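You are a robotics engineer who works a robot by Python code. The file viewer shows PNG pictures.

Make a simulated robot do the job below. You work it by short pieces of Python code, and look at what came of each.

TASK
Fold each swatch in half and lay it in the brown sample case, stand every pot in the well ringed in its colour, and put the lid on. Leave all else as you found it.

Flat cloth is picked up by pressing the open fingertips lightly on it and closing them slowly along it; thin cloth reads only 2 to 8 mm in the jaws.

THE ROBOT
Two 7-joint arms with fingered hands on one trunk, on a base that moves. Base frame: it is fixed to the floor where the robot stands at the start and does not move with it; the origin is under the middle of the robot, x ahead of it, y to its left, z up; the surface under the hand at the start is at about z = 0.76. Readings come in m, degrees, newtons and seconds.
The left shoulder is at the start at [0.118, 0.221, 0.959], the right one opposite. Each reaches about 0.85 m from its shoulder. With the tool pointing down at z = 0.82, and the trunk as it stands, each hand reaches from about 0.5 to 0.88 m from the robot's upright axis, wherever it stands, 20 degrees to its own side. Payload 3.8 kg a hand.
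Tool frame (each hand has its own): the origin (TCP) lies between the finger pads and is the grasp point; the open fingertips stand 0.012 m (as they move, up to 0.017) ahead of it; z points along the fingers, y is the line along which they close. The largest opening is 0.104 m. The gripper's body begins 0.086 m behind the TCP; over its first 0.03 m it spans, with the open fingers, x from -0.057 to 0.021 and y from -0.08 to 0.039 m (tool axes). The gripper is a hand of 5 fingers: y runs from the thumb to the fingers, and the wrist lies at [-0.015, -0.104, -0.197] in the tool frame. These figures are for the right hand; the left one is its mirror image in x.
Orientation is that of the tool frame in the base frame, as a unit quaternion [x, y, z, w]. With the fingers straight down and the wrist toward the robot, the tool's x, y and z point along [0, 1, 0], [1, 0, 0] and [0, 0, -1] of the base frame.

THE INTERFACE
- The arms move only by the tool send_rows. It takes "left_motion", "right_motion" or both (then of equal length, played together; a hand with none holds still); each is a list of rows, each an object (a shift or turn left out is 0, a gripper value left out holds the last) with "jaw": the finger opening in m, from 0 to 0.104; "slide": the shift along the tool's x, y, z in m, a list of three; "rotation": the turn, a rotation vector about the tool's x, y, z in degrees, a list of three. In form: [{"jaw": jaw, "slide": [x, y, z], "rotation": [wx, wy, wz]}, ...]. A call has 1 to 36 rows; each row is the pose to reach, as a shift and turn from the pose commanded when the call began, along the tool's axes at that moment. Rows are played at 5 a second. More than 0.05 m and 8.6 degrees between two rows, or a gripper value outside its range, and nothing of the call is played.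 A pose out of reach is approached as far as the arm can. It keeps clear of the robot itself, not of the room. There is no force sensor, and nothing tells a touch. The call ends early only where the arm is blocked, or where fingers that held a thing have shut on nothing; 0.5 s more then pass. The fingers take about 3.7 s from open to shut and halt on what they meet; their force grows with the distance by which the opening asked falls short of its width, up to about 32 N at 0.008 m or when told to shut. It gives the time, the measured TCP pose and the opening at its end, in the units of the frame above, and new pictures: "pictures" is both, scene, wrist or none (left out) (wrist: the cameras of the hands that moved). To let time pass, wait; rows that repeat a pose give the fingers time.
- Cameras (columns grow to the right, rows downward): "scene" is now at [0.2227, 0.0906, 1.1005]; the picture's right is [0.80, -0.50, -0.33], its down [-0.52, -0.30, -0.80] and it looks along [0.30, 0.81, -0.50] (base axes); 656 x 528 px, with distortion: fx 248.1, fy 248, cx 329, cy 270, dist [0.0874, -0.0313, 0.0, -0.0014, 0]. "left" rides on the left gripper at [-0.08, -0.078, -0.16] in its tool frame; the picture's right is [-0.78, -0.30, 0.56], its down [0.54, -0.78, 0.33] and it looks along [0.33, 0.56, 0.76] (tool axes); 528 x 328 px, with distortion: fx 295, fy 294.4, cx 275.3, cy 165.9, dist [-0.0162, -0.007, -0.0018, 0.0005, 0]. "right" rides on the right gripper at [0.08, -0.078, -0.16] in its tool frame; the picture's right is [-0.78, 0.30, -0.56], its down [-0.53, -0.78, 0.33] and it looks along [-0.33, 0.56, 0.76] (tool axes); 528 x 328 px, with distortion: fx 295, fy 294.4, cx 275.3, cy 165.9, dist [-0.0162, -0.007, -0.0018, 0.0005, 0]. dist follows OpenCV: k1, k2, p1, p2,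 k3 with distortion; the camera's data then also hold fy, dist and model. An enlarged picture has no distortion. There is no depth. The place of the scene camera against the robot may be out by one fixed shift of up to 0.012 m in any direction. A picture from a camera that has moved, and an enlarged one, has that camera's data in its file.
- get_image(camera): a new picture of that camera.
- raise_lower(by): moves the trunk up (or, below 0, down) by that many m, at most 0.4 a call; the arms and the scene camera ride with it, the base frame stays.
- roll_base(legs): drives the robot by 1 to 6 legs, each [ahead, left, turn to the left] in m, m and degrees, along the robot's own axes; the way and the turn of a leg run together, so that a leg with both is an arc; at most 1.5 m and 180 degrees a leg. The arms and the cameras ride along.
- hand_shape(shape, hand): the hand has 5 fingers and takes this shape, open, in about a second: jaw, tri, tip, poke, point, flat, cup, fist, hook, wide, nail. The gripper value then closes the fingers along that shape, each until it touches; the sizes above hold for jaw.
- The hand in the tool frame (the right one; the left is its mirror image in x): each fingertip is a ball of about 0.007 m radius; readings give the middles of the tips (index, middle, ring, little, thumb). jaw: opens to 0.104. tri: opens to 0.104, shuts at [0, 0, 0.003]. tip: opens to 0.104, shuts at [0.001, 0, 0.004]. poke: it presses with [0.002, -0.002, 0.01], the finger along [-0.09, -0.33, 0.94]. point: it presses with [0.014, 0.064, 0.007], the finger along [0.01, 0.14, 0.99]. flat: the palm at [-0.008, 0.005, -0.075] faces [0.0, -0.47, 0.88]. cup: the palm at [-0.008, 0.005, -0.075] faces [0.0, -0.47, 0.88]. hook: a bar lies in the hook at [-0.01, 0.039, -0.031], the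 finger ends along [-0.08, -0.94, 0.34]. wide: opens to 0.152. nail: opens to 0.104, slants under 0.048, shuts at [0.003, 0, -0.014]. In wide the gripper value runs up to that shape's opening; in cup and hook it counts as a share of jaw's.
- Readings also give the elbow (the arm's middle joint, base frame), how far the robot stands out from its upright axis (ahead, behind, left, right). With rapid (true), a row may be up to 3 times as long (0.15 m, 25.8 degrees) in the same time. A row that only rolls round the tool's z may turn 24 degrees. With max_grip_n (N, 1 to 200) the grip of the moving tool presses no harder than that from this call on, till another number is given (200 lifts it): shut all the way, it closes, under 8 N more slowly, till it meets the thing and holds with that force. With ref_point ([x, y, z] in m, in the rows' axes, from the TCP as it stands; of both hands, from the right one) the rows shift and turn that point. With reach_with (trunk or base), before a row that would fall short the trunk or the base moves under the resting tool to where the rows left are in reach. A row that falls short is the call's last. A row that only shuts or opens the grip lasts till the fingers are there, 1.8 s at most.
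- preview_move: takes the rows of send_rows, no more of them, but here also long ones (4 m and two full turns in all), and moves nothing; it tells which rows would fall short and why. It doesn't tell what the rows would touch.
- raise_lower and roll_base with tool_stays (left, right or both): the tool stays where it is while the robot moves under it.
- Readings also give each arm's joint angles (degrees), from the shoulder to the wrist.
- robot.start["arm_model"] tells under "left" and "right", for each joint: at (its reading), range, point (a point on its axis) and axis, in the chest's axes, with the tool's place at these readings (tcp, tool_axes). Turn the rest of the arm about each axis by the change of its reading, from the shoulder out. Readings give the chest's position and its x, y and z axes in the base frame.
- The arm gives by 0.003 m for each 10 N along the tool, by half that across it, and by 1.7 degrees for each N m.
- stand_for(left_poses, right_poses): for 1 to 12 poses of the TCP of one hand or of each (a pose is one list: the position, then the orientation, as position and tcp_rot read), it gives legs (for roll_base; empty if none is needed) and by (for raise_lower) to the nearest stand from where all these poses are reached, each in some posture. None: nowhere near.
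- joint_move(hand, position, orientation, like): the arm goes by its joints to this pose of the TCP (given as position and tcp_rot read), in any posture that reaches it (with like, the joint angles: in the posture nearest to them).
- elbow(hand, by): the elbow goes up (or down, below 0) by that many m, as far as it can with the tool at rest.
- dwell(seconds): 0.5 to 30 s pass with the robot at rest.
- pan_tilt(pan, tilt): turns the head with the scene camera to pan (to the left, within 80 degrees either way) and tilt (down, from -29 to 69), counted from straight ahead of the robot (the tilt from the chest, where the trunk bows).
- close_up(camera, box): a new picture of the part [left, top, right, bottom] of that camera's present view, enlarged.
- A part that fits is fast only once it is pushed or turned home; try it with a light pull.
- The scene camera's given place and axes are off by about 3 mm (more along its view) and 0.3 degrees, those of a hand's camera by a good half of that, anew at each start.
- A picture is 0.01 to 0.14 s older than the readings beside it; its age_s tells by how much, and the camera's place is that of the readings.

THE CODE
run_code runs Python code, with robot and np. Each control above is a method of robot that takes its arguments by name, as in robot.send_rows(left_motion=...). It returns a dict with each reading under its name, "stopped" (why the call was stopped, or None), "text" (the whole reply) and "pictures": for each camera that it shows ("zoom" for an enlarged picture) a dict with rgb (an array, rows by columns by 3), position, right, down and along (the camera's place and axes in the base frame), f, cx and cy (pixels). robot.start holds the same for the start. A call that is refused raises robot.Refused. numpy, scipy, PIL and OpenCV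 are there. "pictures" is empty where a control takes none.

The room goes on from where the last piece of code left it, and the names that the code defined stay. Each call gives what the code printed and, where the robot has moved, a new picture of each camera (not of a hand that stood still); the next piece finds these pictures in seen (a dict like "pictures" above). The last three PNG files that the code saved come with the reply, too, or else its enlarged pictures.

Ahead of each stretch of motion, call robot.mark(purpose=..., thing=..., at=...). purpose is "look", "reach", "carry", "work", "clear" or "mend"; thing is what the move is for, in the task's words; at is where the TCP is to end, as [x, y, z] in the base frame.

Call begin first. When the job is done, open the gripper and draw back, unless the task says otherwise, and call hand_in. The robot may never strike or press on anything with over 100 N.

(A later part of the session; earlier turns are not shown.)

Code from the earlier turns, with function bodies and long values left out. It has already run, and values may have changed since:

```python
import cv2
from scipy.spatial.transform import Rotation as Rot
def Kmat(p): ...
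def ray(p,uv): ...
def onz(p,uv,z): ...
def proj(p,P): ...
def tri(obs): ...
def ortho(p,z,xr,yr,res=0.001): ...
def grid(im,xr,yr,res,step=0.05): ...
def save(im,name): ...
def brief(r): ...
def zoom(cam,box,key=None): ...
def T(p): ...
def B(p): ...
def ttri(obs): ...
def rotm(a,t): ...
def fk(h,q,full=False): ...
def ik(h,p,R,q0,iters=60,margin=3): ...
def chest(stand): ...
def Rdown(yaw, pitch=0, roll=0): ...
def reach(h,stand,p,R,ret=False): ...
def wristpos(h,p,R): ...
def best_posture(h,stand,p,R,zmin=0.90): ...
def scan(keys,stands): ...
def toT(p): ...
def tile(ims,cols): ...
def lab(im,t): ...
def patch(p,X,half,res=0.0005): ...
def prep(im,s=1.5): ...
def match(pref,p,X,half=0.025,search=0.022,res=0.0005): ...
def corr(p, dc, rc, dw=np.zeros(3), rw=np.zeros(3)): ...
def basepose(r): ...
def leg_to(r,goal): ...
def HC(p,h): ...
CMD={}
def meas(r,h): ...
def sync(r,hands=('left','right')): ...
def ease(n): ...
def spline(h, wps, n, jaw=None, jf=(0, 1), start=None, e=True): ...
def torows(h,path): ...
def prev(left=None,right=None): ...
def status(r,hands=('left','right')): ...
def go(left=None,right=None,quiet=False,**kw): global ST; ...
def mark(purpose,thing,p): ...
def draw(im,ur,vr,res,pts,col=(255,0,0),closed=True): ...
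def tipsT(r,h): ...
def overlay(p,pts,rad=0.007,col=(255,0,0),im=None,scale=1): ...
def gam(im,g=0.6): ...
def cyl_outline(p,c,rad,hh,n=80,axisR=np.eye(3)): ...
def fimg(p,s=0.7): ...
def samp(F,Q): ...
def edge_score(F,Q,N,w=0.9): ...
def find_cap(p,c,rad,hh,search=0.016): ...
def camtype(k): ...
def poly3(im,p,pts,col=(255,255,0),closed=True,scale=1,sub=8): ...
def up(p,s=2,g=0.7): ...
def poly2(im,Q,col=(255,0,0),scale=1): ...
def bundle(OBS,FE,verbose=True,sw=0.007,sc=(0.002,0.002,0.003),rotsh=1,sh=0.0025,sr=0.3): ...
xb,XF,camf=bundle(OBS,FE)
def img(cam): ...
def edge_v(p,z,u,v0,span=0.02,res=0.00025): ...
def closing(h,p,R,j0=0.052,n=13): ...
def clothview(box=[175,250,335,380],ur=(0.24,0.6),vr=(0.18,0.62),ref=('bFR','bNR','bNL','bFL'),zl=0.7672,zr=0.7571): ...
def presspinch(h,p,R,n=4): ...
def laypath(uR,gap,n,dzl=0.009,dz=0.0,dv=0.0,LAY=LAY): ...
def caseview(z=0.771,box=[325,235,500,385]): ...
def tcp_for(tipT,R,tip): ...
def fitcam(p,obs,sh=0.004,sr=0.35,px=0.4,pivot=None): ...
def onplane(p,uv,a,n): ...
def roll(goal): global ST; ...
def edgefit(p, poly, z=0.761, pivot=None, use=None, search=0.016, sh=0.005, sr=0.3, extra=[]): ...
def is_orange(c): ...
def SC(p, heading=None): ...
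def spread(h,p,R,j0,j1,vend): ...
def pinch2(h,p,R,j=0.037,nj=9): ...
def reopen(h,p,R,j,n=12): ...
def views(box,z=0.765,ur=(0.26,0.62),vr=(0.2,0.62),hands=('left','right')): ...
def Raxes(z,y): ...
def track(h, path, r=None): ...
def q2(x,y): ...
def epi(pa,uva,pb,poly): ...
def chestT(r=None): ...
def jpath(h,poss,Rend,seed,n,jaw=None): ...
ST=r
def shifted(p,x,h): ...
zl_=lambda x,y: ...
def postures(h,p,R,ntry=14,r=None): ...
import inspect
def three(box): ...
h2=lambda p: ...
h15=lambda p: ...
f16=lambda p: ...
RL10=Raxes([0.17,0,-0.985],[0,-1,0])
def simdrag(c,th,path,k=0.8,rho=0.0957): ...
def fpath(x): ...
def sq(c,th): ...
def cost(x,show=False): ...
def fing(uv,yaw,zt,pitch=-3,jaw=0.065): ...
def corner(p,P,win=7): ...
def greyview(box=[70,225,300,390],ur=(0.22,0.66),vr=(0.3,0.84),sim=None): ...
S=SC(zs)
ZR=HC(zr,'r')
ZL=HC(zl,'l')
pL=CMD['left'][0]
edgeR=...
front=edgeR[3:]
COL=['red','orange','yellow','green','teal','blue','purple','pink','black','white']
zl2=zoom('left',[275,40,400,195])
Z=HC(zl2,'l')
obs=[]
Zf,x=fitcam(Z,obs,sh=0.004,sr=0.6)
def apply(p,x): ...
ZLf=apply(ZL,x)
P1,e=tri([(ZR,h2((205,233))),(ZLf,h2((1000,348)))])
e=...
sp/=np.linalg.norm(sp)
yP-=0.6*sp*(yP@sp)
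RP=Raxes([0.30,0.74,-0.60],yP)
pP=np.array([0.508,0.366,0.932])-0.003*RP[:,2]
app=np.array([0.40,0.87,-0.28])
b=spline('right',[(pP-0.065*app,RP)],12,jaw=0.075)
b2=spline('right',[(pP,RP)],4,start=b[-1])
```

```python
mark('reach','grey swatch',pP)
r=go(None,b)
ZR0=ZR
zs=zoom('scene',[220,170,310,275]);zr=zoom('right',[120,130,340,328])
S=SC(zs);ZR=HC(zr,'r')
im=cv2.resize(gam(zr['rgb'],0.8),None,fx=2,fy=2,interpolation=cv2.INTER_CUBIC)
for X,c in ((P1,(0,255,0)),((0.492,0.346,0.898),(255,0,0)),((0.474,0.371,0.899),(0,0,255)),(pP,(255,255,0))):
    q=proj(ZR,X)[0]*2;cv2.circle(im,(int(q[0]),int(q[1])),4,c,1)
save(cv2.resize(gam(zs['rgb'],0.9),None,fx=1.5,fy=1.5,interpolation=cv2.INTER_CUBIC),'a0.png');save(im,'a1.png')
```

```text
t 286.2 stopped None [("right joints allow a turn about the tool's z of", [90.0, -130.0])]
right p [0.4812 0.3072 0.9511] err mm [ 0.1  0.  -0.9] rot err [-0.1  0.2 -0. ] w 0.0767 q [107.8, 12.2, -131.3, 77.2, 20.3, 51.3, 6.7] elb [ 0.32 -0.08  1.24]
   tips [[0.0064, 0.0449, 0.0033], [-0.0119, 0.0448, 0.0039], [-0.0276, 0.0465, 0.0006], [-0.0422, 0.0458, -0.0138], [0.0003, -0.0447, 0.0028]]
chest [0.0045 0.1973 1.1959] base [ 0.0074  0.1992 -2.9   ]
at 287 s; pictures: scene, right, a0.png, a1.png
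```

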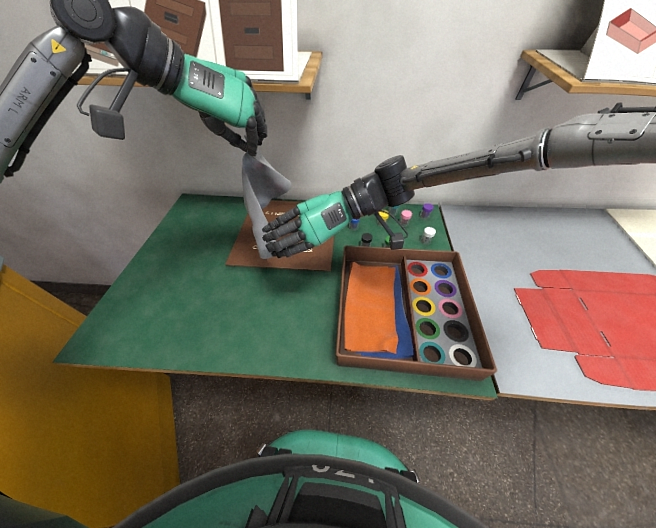

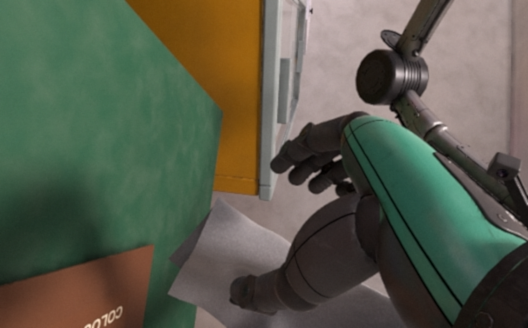

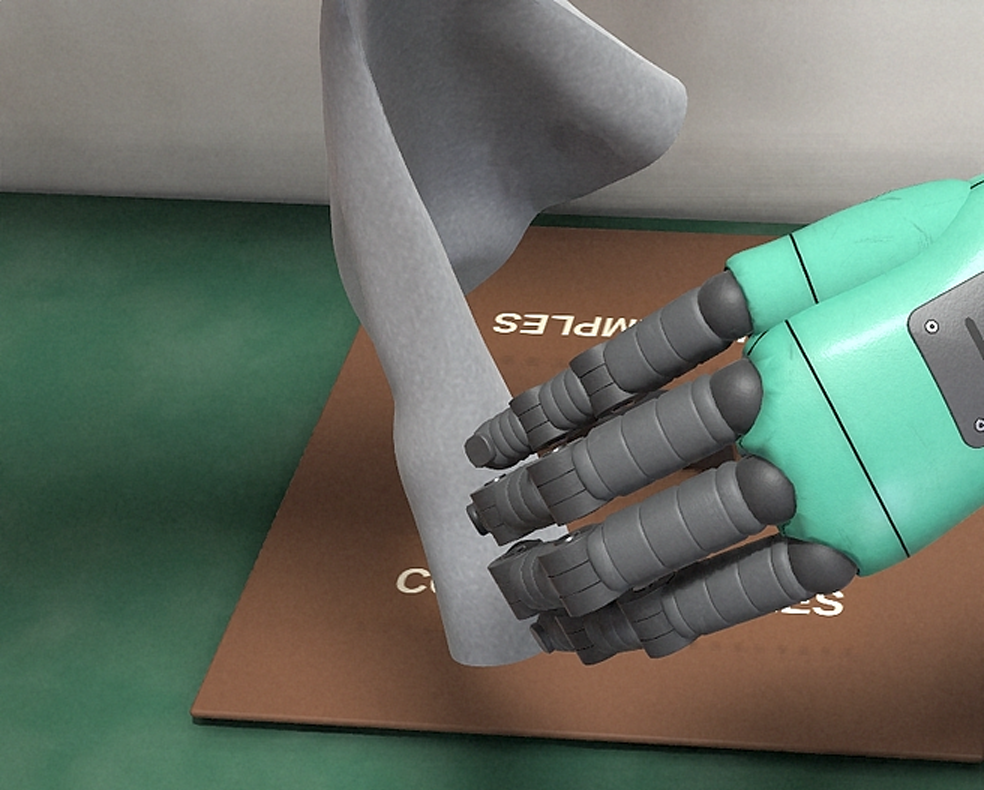

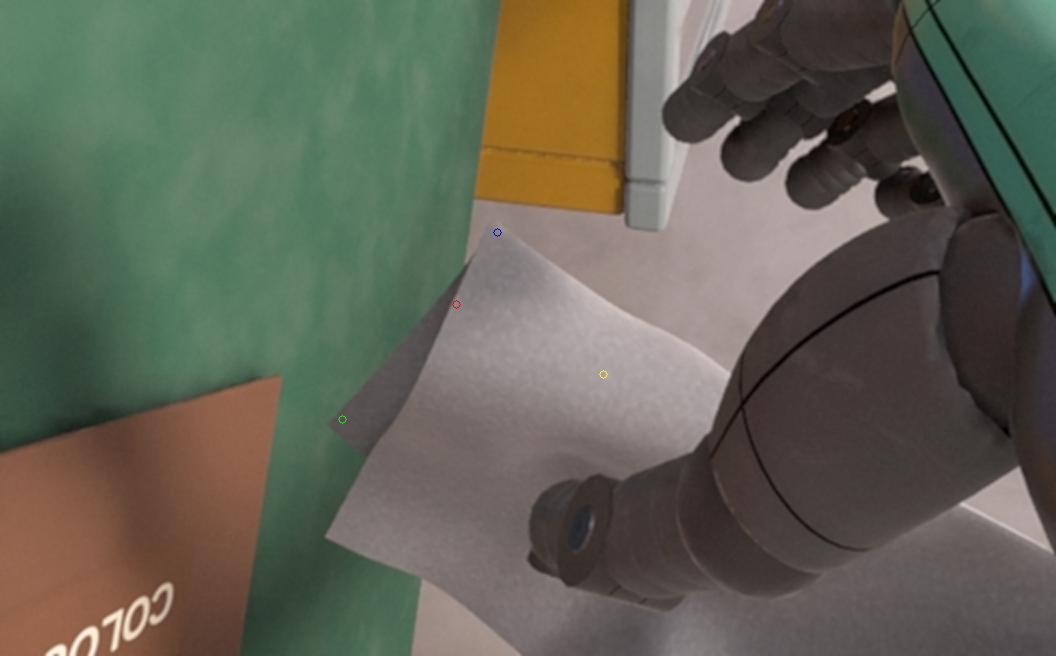

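```python
P1b,e=tri([(ZR0,h2((205,233))),(ZR,h2((329,425)))]);print('P1',P1b,e,np.linalg.norm(P1b-pL))
P2b,e=tri([(ZR0,h2((232,357))),(ZR,h2((326,538)))]);print('P2',P2b,e,np.linalg.norm(P2b-pL))
e2=[h2(q) for q in [(326,538),(345,500),(365,462),(400,412),(430,355),(455,303),(475,255),(490,228),(499,222)]]
pts=[P2b]
for q in [(255,340),(272,328),(290,338),(305,365),(320,378),(337,360),(352,322),(370,275),(385,225),(396,180),(401,140)]:
    X,e=epi(ZR0,h2(q),ZR,e2);pts.append(X);print(q,X.round(3),np.round(e,4),(proj(ZR,X)*2).round(0),np.linalg.norm(np.diff(pts,axis=0),axis=1).sum().round(3),((X-pP)@RP).round(3))
print('rest to P1',np.linalg.norm(pts[-1]-P1b))
```

```text
P1 [0.5408 0.4159 0.8411] [0.002, 0.002] 0.26452991118064795
P2 [0.5738 0.413  0.847 ] [0.0023, 0.0023] 0.2566108806423975
(255, 340) [0.541 0.389 0.865] [0. 0.] [[370. 454.]] 0.044 [ 0.029 -0.028  0.07 ]
(272, 328) [0.533 0.386 0.87 ] [0. 0.] [[386. 431.]] 0.054 [ 0.029 -0.022  0.063]
(290, 338) [0.524 0.374 0.878] [0. 0.] [[402. 406.]] 0.071 [ 0.032 -0.018  0.047]
(305, 365) [0.513 0.358 0.886] [0. 0.] [[416. 379.]] 0.092 [ 0.038 -0.015  0.026]
(320, 378) [0.504 0.347 0.893] [0. 0.] [[431. 352.]] 0.108 [ 0.041 -0.012  0.011]
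(337, 360) [0.495 0.343 0.897] [0. 0.] [[448. 316.]] 0.119 [ 0.043 -0.005  0.002]
(352, 322) [0.486 0.345 0.899] [0. 0.] [[463. 283.]] 0.128 [0.044 0.003 0.   ]
(370, 275) [0.477 0.347 0.902] [0. 0.] [[480. 246.]] 0.138 [ 0.045  0.013 -0.002]
(385, 225) [0.472 0.355 0.902] [0. 0.] [[492. 226.]] 0.147 [0.043 0.021 0.002]
(396, 180) [0.471 0.365 0.901] [0. 0.] [[499. 222.]] 0.158 [0.04  0.027 0.01 ]
(401, 140) [0.471 0.376 0.898] [0.0004 0.0004] [[500. 222.]] 0.169 [0.037 0.031 0.02 ]
rest to P1 0.09818350817285017
at 287 s; pictures: none, as the robot has not moved
```

```python
pP2=pP+0.002*RP[:,1]+0.002*RP[:,0]+0.001*RP[:,2]
b=spline('right',[(pP2,RP)],5,jaw=0.06,jf=(0.5,1));b+=[[pP2,RP,0.0]]*2
mark('reach','grey swatch',pP2)
r=go(None,b,max_grip_n=13)
zs=zoom('scene',[220,170,310,275]);zr=zoom('right',[130,130,340,328])
S=SC(zs);ZR=HC(zr,'r')
save(cv2.resize(gam(zs['rgb'],0.9),None,fx=1.5,fy=1.5,interpolation=cv2.INTER_CUBIC),'a0.png');save(cv2.resize(gam(zr['rgb'],0.8),None,fx=2,fy=2,interpolation=cv2.INTER_CUBIC),'a1.png')
```

```text
t 290.8 stopped None [("right joints allow a turn about the tool's z of", [120.0, -130.0])]
right p [0.505  0.3647 0.9318] err mm [ 0.2  0.1 -0.1] rot err [ 0.  -0.  -0.2] w 0.0 q [96.1, 3.6, -120.5, 60.1, 7.0, 52.7, 16.0] elb [ 0.33 -0.03  1.18]
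   tips [[0.0058, 0.0041, 0.0039], [-0.0099, 0.0026, 0.0041], [-0.0273, 0.0001, 0.0008], [-0.0431, 0.0014, -0.0116], [-0.001, -0.0074, 0.0044]]
chest [0.0045 0.1973 1.196 ] base [ 0.0074  0.1992 -2.9   ]
at 291 s; pictures: scene, right, a0.png, a1.png
```

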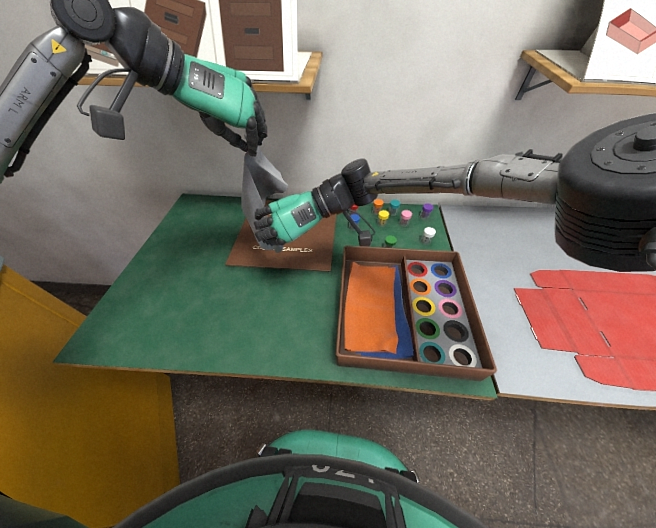

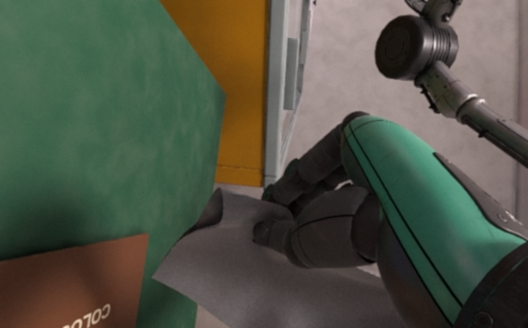

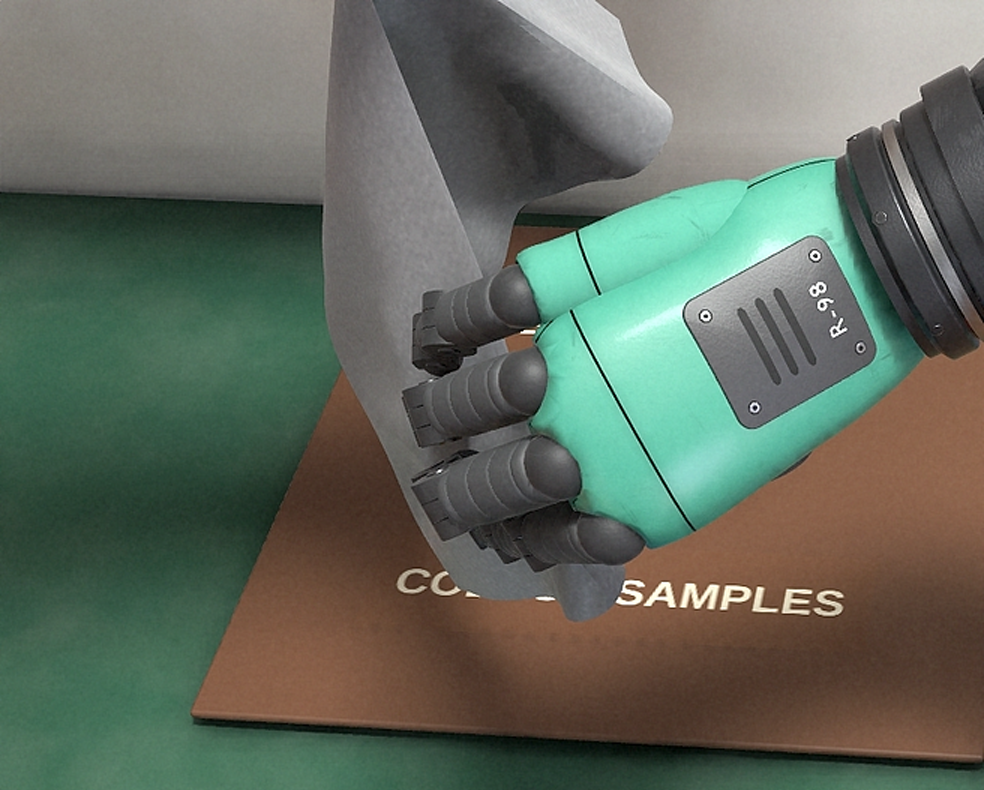

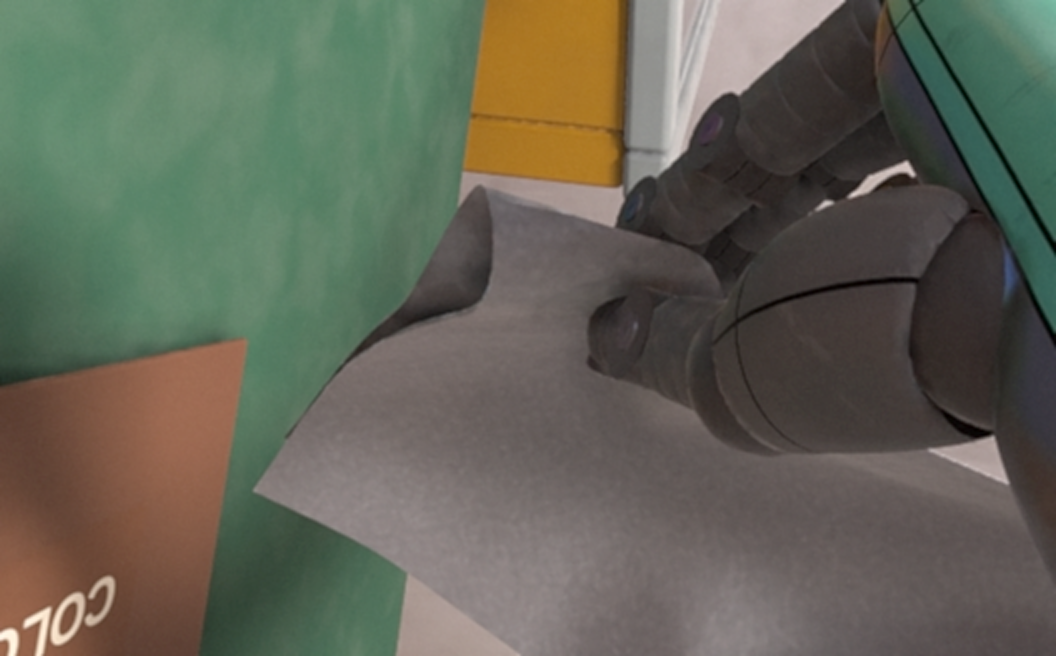

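```python
n=22
pl=spline('left',[([0.575,0.345,1.04],Raxes([0.42,0,-0.9],[0,-1,0])),([0.565,0.31,0.975],Raxes([0.27,0,-0.96],[0,-1,0])),([0.543,0.285,0.945],RL10)],n)
d0=CMD['right'][0]-CMD['left'][0];d1=np.array([-0.165,0.0,-0.004])
tt=np.clip(np.array(ease(n))/0.9,0,1)
rv=np.cross(d0,d1);rv=rv/np.linalg.norm(rv)*np.arccos(d0@d1/np.linalg.norm(d0)/np.linalg.norm(d1))
pos=[pl[i][0]+Rot.from_rotvec(rv*tt[i]).apply(d0)/np.linalg.norm(d0)*(np.linalg.norm(d0)*(1-tt[i])+np.linalg.norm(d1)*tt[i]-0.010*np.sin(np.pi*tt[i])**0.6) for i in range(n)]
RR5=Raxes([0.1,0,-1],[0,1,0])
jp=jpath('right',[pos[-1]],RR5,[90,35,-100,115,80,-40,-10],n)
pr=[[pos[i],jp[i][1],0.0] for i in range(n)]
for i in range(0,n,3): print(i,pl[i][0].round(3),pr[i][0].round(3),pr[i][1][:,2].round(2),pr[i][1][:,1].round(2),np.linalg.norm(pl[i][0]-pr[i][0]).round(3))
prev(pl,pr);track('left',pl);track('right',pr)
```

```text
target [ 93.  26. -97. 111.  85. -46.  -9.] 0.00018090548201745118
0 [0.571 0.368 1.096] [0.501 0.363 0.932] [ 0.33  0.74 -0.58] [-0.84  0.51  0.17] 0.178
3 [0.573 0.361 1.077] [0.485 0.357 0.93 ] [ 0.43  0.73 -0.53] [-0.74  0.62  0.26] 0.172
6 [0.575 0.351 1.053] [0.464 0.347 0.929] [ 0.54  0.65 -0.53] [-0.56  0.75  0.36] 0.167
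9 [0.574 0.338 1.025] [0.442 0.335 0.93 ] [ 0.59  0.52 -0.62] [-0.32  0.85  0.41] 0.163
12 [0.57  0.323 0.996] [0.422 0.321 0.934] [ 0.53  0.37 -0.77] [-0.1   0.92  0.37] 0.161
15 [0.564 0.308 0.972] [0.406 0.307 0.943] [ 0.38  0.22 -0.9 ] [0.03 0.97 0.25] 0.161
18 [0.553 0.295 0.955] [0.388 0.295 0.951] [ 0.21  0.09 -0.97] [0.04 0.99 0.1 ] 0.165
21 [0.543 0.285 0.945] [0.378 0.285 0.941] [ 0.1  0.  -1. ] [0. 1. 0.] 0.165
every row is in reach
left fingertips at the last pose, as now bent (base frame): [[0.47, 0.384, 0.941], [0.487, 0.389, 0.943], [0.503, 0.392, 0.95], [0.516, 0.392, 0.965], [0.475, 0.397, 0.944]]
right fingertips at the last pose, as now bent (base frame): [[0.308, 0.357, 0.936], [0.325, 0.359, 0.938], [0.342, 0.359, 0.942], [0.355, 0.364, 0.957], [0.318, 0.346, 0.937]]
   left 3 [ 61.  52. -35. 102. -94.  74. 120.] elb [0.24 0.62 1.1 ] wr [0.49 0.47 1.26] 0.0001
   left 7 [ 61.  48. -38.  98. -95.  75. 121.] elb [0.25 0.61 1.09] wr [0.5  0.45 1.23] 0.0002
   left 11 [ 60.  45. -41.  95. -96.  75. 122.] elb [0.26 0.6  1.08] wr [0.52 0.43 1.2 ] 0.0002
   left 15 [ 59.  42. -44.  93. -96.  75. 124.] elb [0.26 0.59 1.07] wr [0.53 0.41 1.17] 0.0001
   left 19 [ 58.  40. -45.  92. -96.  76. 126.] elb [0.26 0.58 1.06] wr [0.53 0.4  1.15] 0.0
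   left 21 [ 57.  40. -46.  92. -96.  76. 127.] elb [0.26 0.58 1.06] wr [0.52 0.39 1.14] 0.0
   right 3 [  92.   16. -115.   79.   12.   34.   10.] elb [ 0.32 -0.09  1.16] wr [0.49 0.15 1.02] 0.0
   right 7 [  80.   28. -103.   99.   19.    9.    2.] elb [ 0.29 -0.15  1.11] wr [0.41 0.14 1.01] 0.0001
   right 11 [ 73.  32. -94. 114.  24. -18.   7.] elb [ 0.27 -0.17  1.09] wr [0.35 0.15 1.04] 0.0
   right 15 [ 87.  30. -98. 118.  49. -32.  10.] elb [ 0.29 -0.16  1.15] wr [0.34 0.16 1.1 ] 0.0001
   right 19 [  97.   27. -100.  114.   79.  -39.   -3.] elb [ 0.3  -0.14  1.19] wr [0.36 0.17 1.14] 0.0
   right 21 [  97.   25. -100.  111.   87.  -43.   -9.] elb [ 0.3  -0.14  1.19] wr [0.37 0.18 1.14] 0.0
at 292 s; pictures: scene
```

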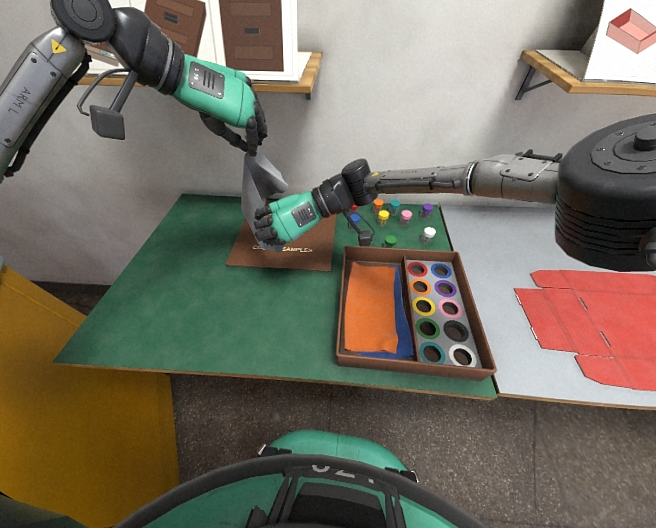

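```python
mark('carry','grey swatch',pr[-1][0])
r=go(pl,pr)
S,L,Rr=three([225,180,375,345])
```

```text
t 296.5 stopped None [("left joints allow a turn about the tool's z of", [200.0, -60.0]), ("right joints allow a turn about the tool's z of", [160.0, -170.0])]
left p [0.5431 0.2853 0.9453] err mm [0.1 0.3 0.3] rot err [ 0.  -0.4  0. ] w 0.0 q [57.4, 39.8, -46.0, 92.7, -96.4, 75.5, 127.4] elb [0.26 0.58 1.06]
   tips [[-0.0072, 0.0011, 0.0042], [0.0106, -0.0017, 0.0034], [0.0276, -0.0004, 0.0002], [0.0433, 0.0024, -0.0121], [0.0012, -0.011, 0.0019]]
right p [0.3781 0.2851 0.9406] err mm [ 0.1  0.1 -0.4] rot err [ 0.   0.1 -0.1] w 0.0 q [96.2, 25.1, -99.7, 110.8, 86.9, -43.6, -8.7] elb [ 0.3  -0.14  1.19]
   tips [[0.0061, 0.0064, 0.0046], [-0.0103, 0.0034, 0.0034], [-0.0273, 0.0001, 0.0008], [-0.0431, 0.0014, -0.0116], [0.0002, -0.0081, 0.0037]]
chest [0.0043 0.1975 1.1961] base [ 0.0074  0.1992 -2.9   ]
at 297 s; pictures: scene, right, left, o1.png
```

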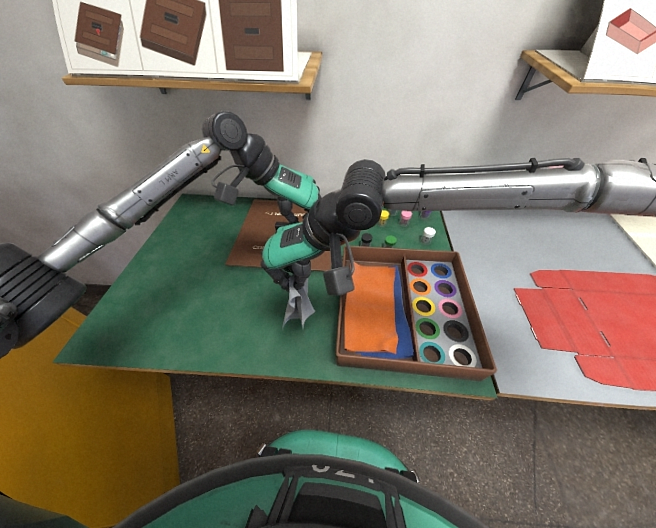

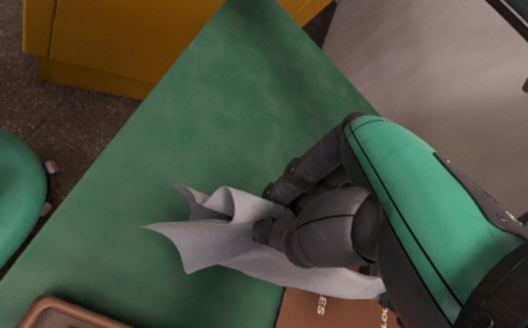

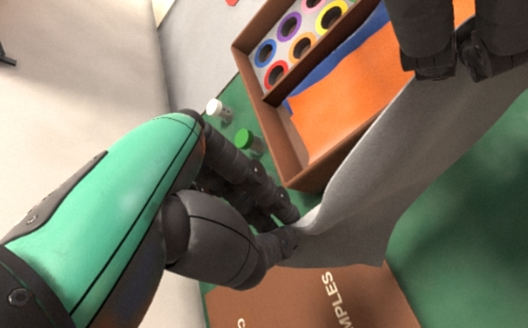

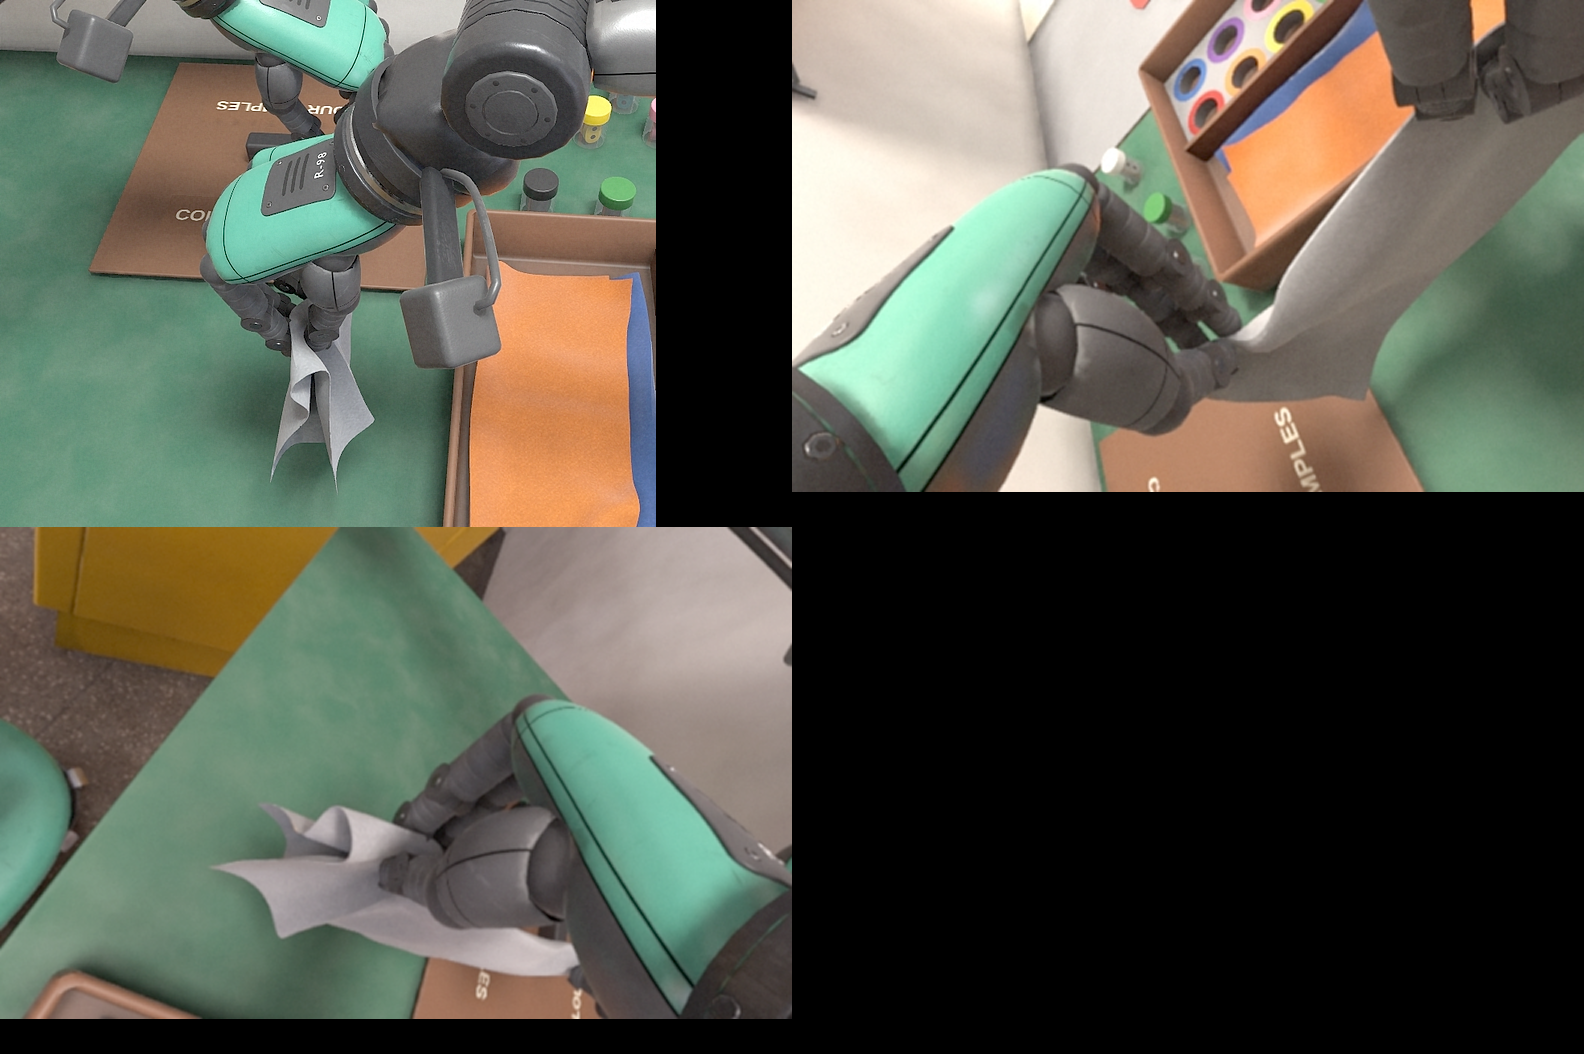

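```python
pR=CMD['right'][0];pL=CMD['left'][0]
for a_,b_ in (((271,483),(258,803)),((338,493),(208,868))):
    X,e=tri([(S,a_),(Rr,(b_[0]/1.5,(b_[1]-527)/1.5))]);print(X,e,(X-pR).round(3),np.linalg.norm(X-pR).round(3))
X,e=tri([(S,(375,421)),(Rr,(281/1.5,(938-527)/1.5))]);print('hem bulge',X,e)
d=ray(L,((1366-792)/1.5,400/1.5))[0]
for t in (0.26,0.28,0.30,0.32): X=L['position']+t*d;print(X.round(3),np.linalg.norm(X-pL).round(3))
zr=zoom('right',[120,160,290,290]);zs=zoom('scene',[270,275,330,340])
save(cv2.resize(gam(zs['rgb'],0.9),None,fx=1.2,fy=1.2,interpolation=cv2.INTER_CUBIC),'a0.png');save(cv2.resize(gam(zr['rgb'],0.8),None,fx=1.6,fy=1.6,interpolation=cv2.INTER_CUBIC),'a1.png')
```

```text
[0.3317 0.3081 0.8497] [0.0003, 0.0003] [-0.046  0.023 -0.091] 0.105
[0.3268 0.264  0.8522] [0.001, 0.001] [-0.051 -0.021 -0.089] 0.105
hem bulge [0.3797 0.2488 0.8496] [0.0001, 0.0001]
[0.535 0.32  0.849] 0.103
[0.543 0.317 0.83 ] 0.119
[0.55  0.313 0.812] 0.136
[0.558 0.31  0.794] 0.154
at 297 s; pictures: a0.png, a1.png
```

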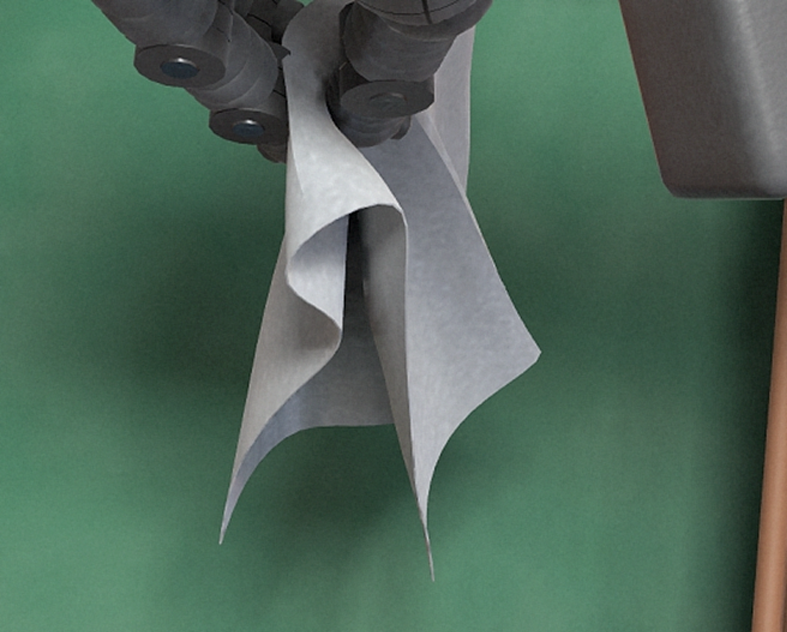

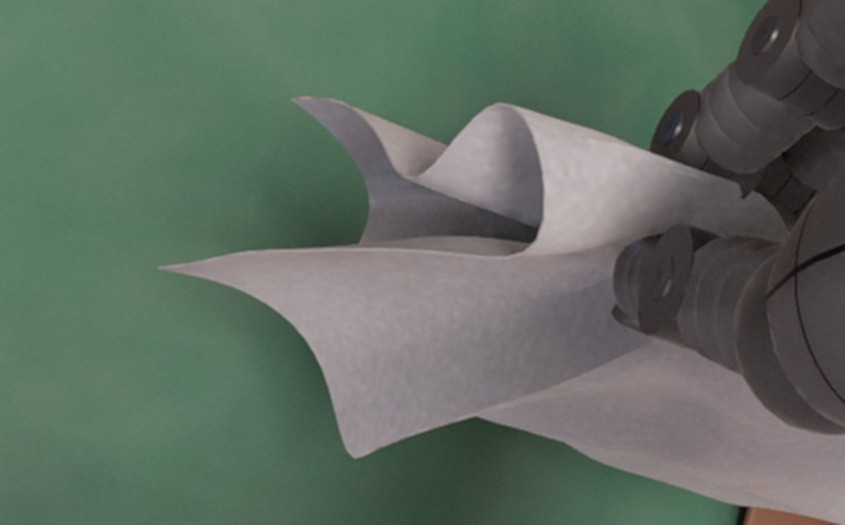

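```python
W=[(0.24,0.898,0.0),(0.19,0.885,0.002),(0.15,0.86,0.008),(0.122,0.832,0.014),(0.106,0.814,0.019),(0.099,0.804,0.021)]
n=18
pr=spline('right',[([0.378,v,z],RR5) for v,z,dv in W],n);pl=spline('left',[([0.5475,v-dv,z+0.009],RL10) for v,z,dv in W],n)
prev(pl,pr);track('right',pr);track('left',pl)
mark('carry','grey swatch',pr[-1][0])
r=go(pl,pr)
S,L,Rr=three([320,220,470,385])
```

```text
every row is in reach
left fingertips at the last pose, as now bent (base frame): [[0.515, 0.182, 0.808], [0.532, 0.188, 0.811], [0.548, 0.19, 0.818], [0.561, 0.19, 0.832], [0.52, 0.195, 0.811]]
right fingertips at the last pose, as now bent (base frame): [[0.344, 0.176, 0.798], [0.361, 0.177, 0.801], [0.378, 0.177, 0.805], [0.391, 0.181, 0.82], [0.353, 0.165, 0.799]]
   right 3 [  94.   30. -103.  113.   85.  -41.  -12.] elb [ 0.29 -0.16  1.18] wr [0.37 0.15 1.11] 0.0003
   right 7 [  92.   40. -105.  117.   86.  -39.  -20.] elb [ 0.27 -0.2   1.17] wr [0.37 0.1  1.09] 0.0
   right 11 [  89.   49. -107.  117.   90.  -37.  -32.] elb [ 0.23 -0.24  1.16] wr [0.37 0.04 1.05] 0.0
   right 15 [  85.   53. -109.  115.   92.  -34.  -42.] elb [ 0.21 -0.25  1.15] wr [0.37 0.   1.02] 0.0
   right 17 [  83.   54. -110.  113.   93.  -33.  -45.] elb [ 0.21 -0.25  1.14] wr [ 0.37 -0.01  1.  ] 0.0002
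   left 3 [  57.   35.  -49.   89. -100.   72.  128.] elb [0.27 0.55 1.05] wr [0.53 0.36 1.11] 0.0002
   left 7 [  58.   27.  -53.   85. -105.   69.  131.] elb [0.29 0.51 1.04] wr [0.53 0.3  1.09] 0.0
   left 11 [  58.   17.  -57.   77. -110.   65.  132.] elb [0.3  0.47 1.03] wr [0.53 0.24 1.06] 0.0
   left 15 [  58.   10.  -60.   67. -113.   60.  131.] elb [0.3  0.43 1.03] wr [0.53 0.19 1.02] 0.0
   left 17 [  58.    7.  -61.   64. -113.   58.  130.] elb [0.3  0.42 1.02] wr [0.53 0.18 1.01] 0.0002
t 300.8 stopped None [("left joints allow a turn about the tool's z of", [40.0, -40.0]), ("right joints allow a turn about the tool's z of", [10.0, -170.0])]
left p [0.5471 0.0777 0.8127] err mm [-0.4 -0.3 -0.3] rot err [ 0.  -0.1  0.1] w 0.0 q [57.7, 7.4, -60.7, 64.0, -113.3, 58.0, 130.2] elb [0.3  0.42 1.02]
   tips [[-0.0072, 0.0011, 0.0042], [0.0106, -0.0017, 0.0034], [0.0276, -0.0004, 0.0002], [0.0433, 0.0024, -0.0121], [0.0012, -0.011, 0.0019]]
right p [0.3774 0.0985 0.8031] err mm [-0.6 -0.5 -0.9] rot err [ 0.3  0.2 -0.1] w 0.0 q [82.8, 54.2, -109.2, 113.6, 93.3, -33.1, -45.7] elb [ 0.21 -0.25  1.14]
   tips [[0.0061, 0.0064, 0.0046], [-0.0103, 0.0034, 0.0034], [-0.0273, 0.0001, 0.0008], [-0.0431, 0.0014, -0.0116], [0.0006, -0.0047, 0.0038]]
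chest [0.0045 0.1969 1.1956] base [ 0.0074  0.1992 -2.9   ]
at 301 s; pictures: scene, right, left, o1.png
```

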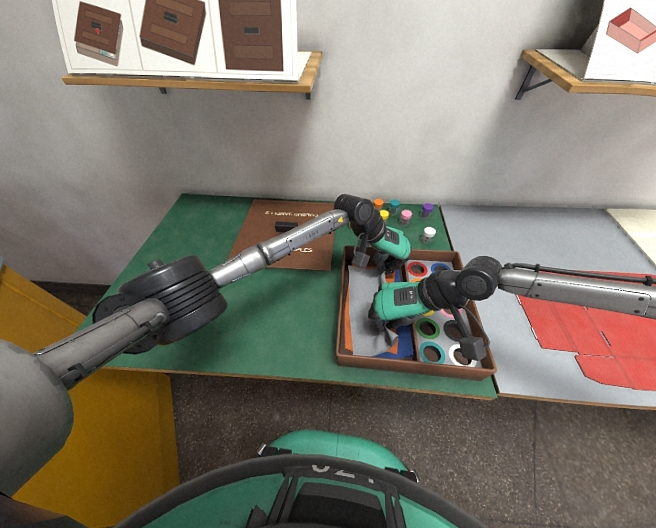

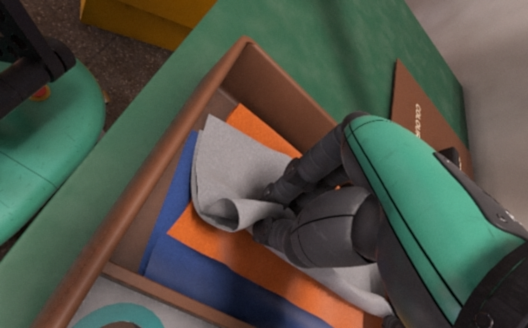

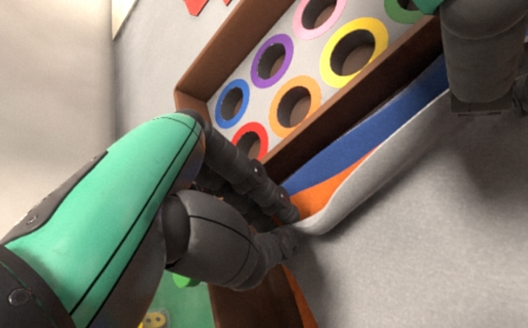

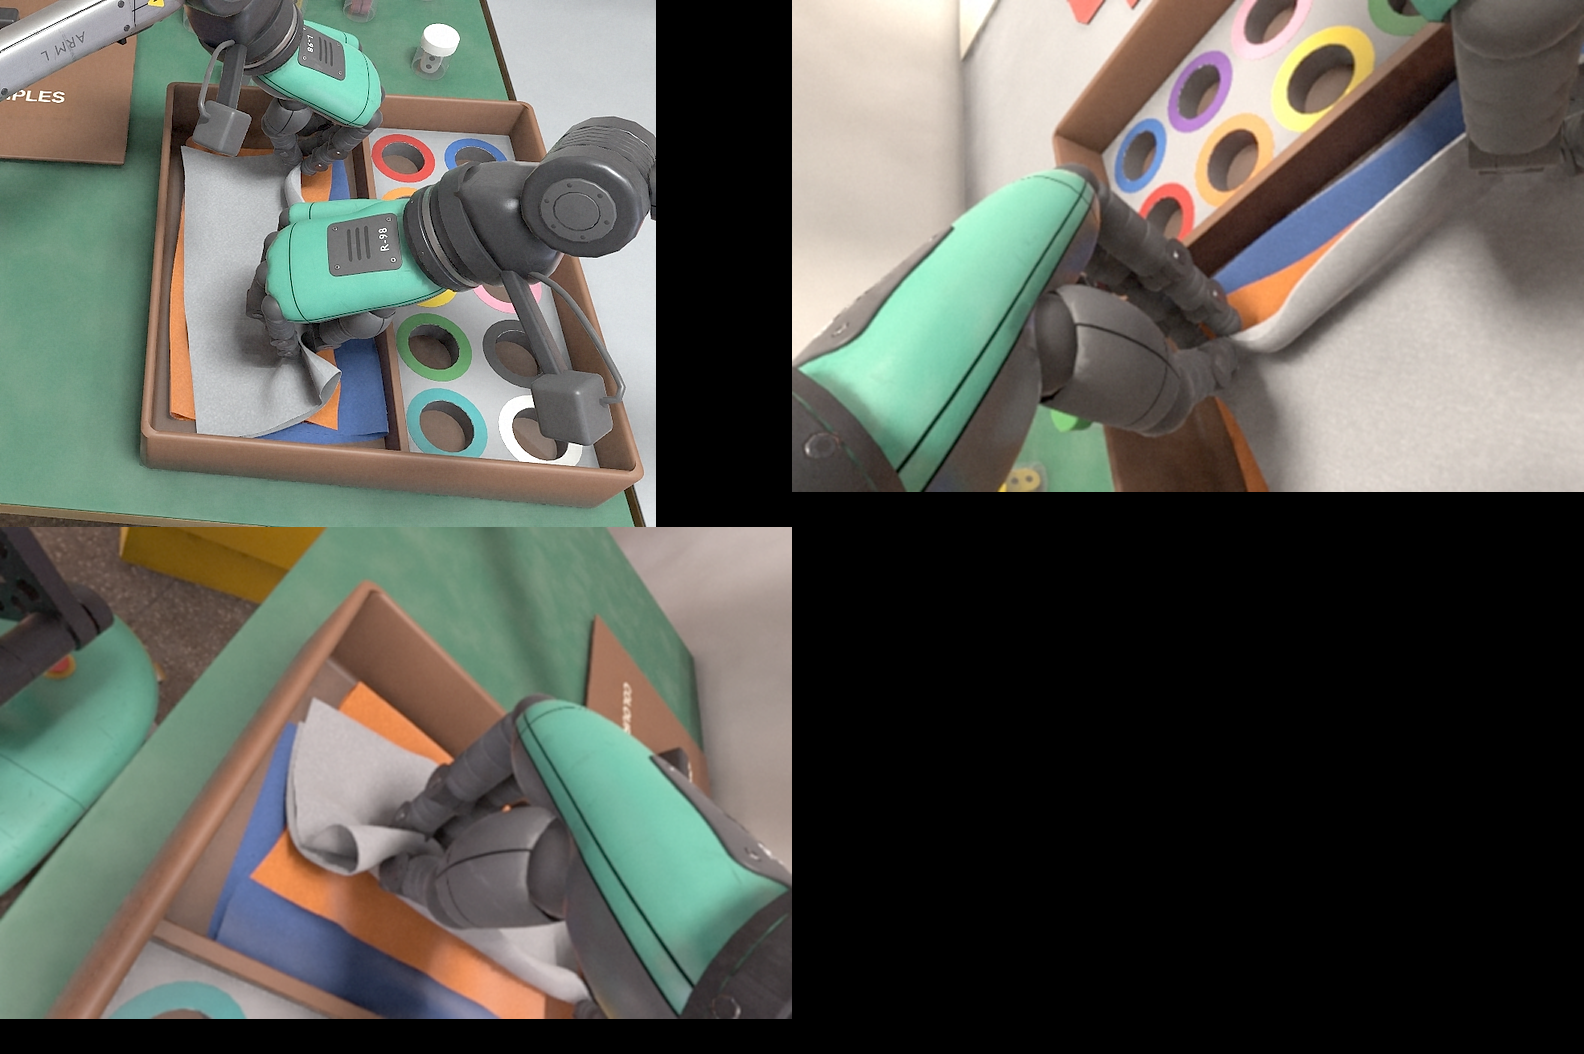

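```python
pr=[[CMD['right'][0],RR5,0.022]];pl=[[CMD['left'][0],RL10,0.022]]
pr+=spline('right',[([0.378,0.076,0.813],RR5),([0.385,0.058,0.85],RR5),([0.44,0.0,0.96],Rdown(55,10))],11,start=pr[-1],jaw=0.042,jf=(0.3,1))
pl+=spline('left',[([0.546,0.066,0.822],RL10),([0.543,0.075,0.87],RL10),([0.47,0.33,0.99],Rdown(-60,15))],11,start=pl[-1],jaw=0.05,jf=(0.3,1))
prev(pl,pr)
mark('clear','grey swatch',pr[-1][0])
r=go(pl,pr)
p=caseview(0.778,[325,235,500,385])
print({k:robot.start[k] for k in robot.start if 'chest' in k or 'base' in k or 'stands' in k});print({k:ST[k] for k in ST if 'chest' in k or 'base' in k or 'stands' in k or 'trunk' in k})
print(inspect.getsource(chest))
```

```text
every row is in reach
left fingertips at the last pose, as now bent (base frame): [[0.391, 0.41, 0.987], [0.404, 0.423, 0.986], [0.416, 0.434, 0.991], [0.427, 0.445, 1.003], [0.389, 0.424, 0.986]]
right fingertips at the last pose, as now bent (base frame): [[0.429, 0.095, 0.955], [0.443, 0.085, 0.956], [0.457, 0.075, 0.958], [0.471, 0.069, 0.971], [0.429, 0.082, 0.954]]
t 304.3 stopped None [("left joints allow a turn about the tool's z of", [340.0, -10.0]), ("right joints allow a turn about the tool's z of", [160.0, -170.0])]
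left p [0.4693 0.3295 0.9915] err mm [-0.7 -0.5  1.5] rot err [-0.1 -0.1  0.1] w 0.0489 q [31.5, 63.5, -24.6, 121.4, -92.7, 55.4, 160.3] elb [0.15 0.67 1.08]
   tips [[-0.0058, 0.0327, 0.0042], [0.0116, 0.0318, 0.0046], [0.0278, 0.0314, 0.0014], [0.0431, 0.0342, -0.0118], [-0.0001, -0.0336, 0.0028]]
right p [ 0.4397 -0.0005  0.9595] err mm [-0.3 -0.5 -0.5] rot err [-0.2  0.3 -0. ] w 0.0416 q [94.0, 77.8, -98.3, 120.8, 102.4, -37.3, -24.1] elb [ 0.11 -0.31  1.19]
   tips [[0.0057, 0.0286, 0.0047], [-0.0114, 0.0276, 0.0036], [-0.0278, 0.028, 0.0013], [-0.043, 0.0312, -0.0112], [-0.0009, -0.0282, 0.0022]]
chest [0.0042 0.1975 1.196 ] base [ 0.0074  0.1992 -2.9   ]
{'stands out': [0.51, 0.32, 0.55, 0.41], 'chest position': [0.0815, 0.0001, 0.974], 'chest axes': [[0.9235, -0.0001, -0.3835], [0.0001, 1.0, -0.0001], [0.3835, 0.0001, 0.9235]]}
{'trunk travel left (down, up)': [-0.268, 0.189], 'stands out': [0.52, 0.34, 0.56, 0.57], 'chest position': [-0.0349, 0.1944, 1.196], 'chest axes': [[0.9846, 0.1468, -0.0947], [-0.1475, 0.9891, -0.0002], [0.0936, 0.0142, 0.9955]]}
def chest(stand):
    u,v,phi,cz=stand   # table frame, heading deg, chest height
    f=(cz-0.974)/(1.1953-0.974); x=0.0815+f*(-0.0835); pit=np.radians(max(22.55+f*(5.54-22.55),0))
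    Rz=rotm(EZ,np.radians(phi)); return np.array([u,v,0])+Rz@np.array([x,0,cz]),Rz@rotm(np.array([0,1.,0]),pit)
at 304 s; pictures: scene, right, left, o1.png
```

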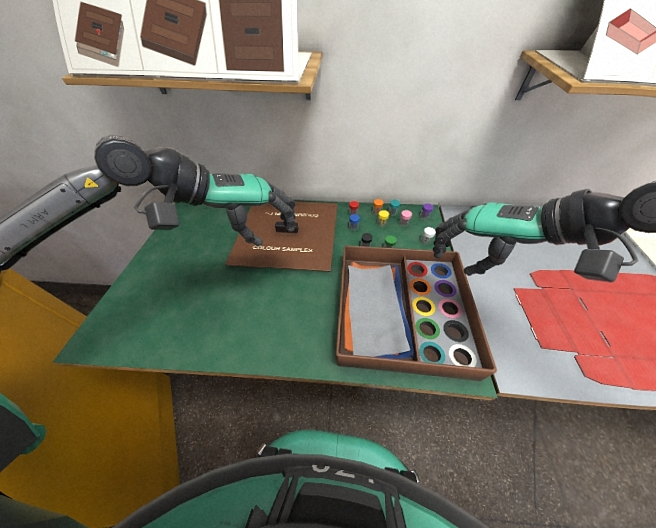

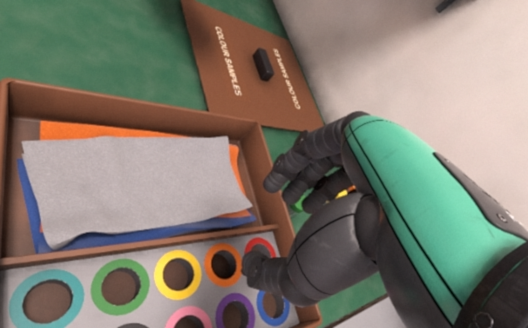

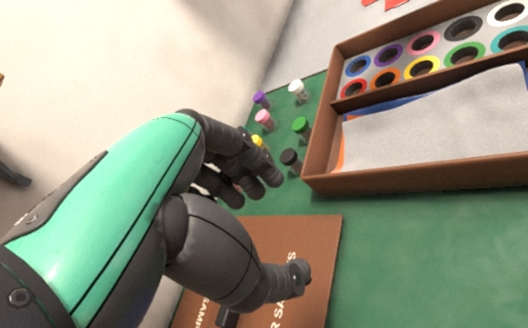

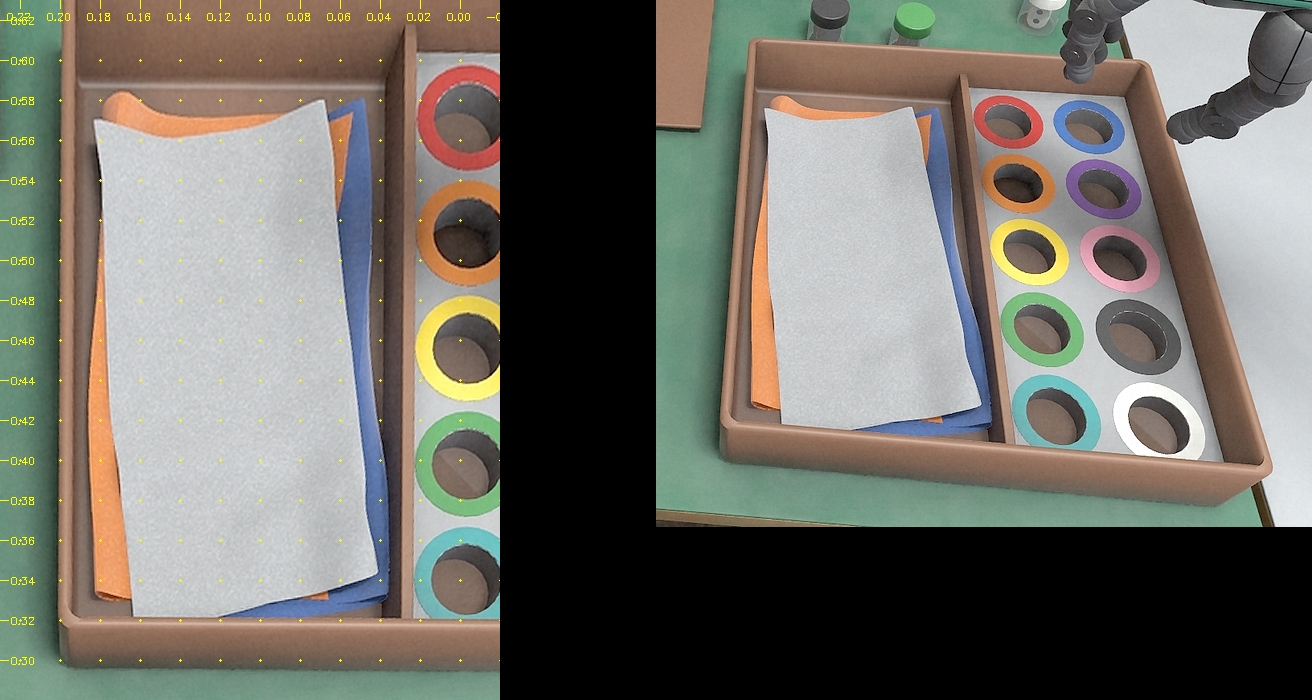

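```python
zr=zoom('right',[0,110,130,260]);zl=zoom('left',[320,90,400,185]);zs=zoom('scene',[340,192,445,255])
save(cv2.resize(gam(zr['rgb'],0.9),None,fx=1.6,fy=1.6,interpolation=cv2.INTER_CUBIC),'a0.png');save(cv2.resize(gam(zl['rgb'],1.1),None,fx=1.6,fy=1.6,interpolation=cv2.INTER_CUBIC),'a1.png')
S=SC(zs);im=cv2.resize(gam(zs['rgb'],0.8),None,fx=1.7,fy=1.7,interpolation=cv2.INTER_CUBIC)
for c in COL:
    q,s_=find_cap(S,XF['c_'+c],0.0157,0.0112,0.008);print(c,(onz(S,q,0.798)[0]-XF['c_'+c]).round(4),round(s_,1))
    for z,rad in ((0.76,0.0145),(0.804,0.0157)):
        t=np.linspace(0,2*np.pi,40);Q=proj(S,np.c_[XF['c_'+c][0]+rad*np.cos(t),XF['c_'+c][1]+rad*np.sin(t),np.full(40,z)])*1.7+0.35
        if c in('white','green','purple'): cv2.polylines(im,[(Q*16).astype(np.int32)],True,(255,0,0),1,cv2.LINE_AA,4)
save(im,'a2.png')
```

```text
red [-0.0001 -0.0003  0.    ] 7.8
orange [ 0.0003 -0.0003 -0.    ] 7.3
yellow [ 0.     -0.0001 -0.0001] 9.7
green [ 0.0002 -0.0002  0.    ] 6.1
teal [ 0.     -0.0003 -0.    ] 6.3
blue [-0.0001 -0.0002 -0.    ] 6.8
purple [-0.     -0.0002  0.0001] 6.1
pink [ 0.0003 -0.0002 -0.0001] 9.3
black [-0.0001 -0.0003  0.0002] 7.7
white [ 0.0002 -0.0001 -0.0001] 9.8
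at 304 s; pictures: a0.png, a1.png, a2.png
```

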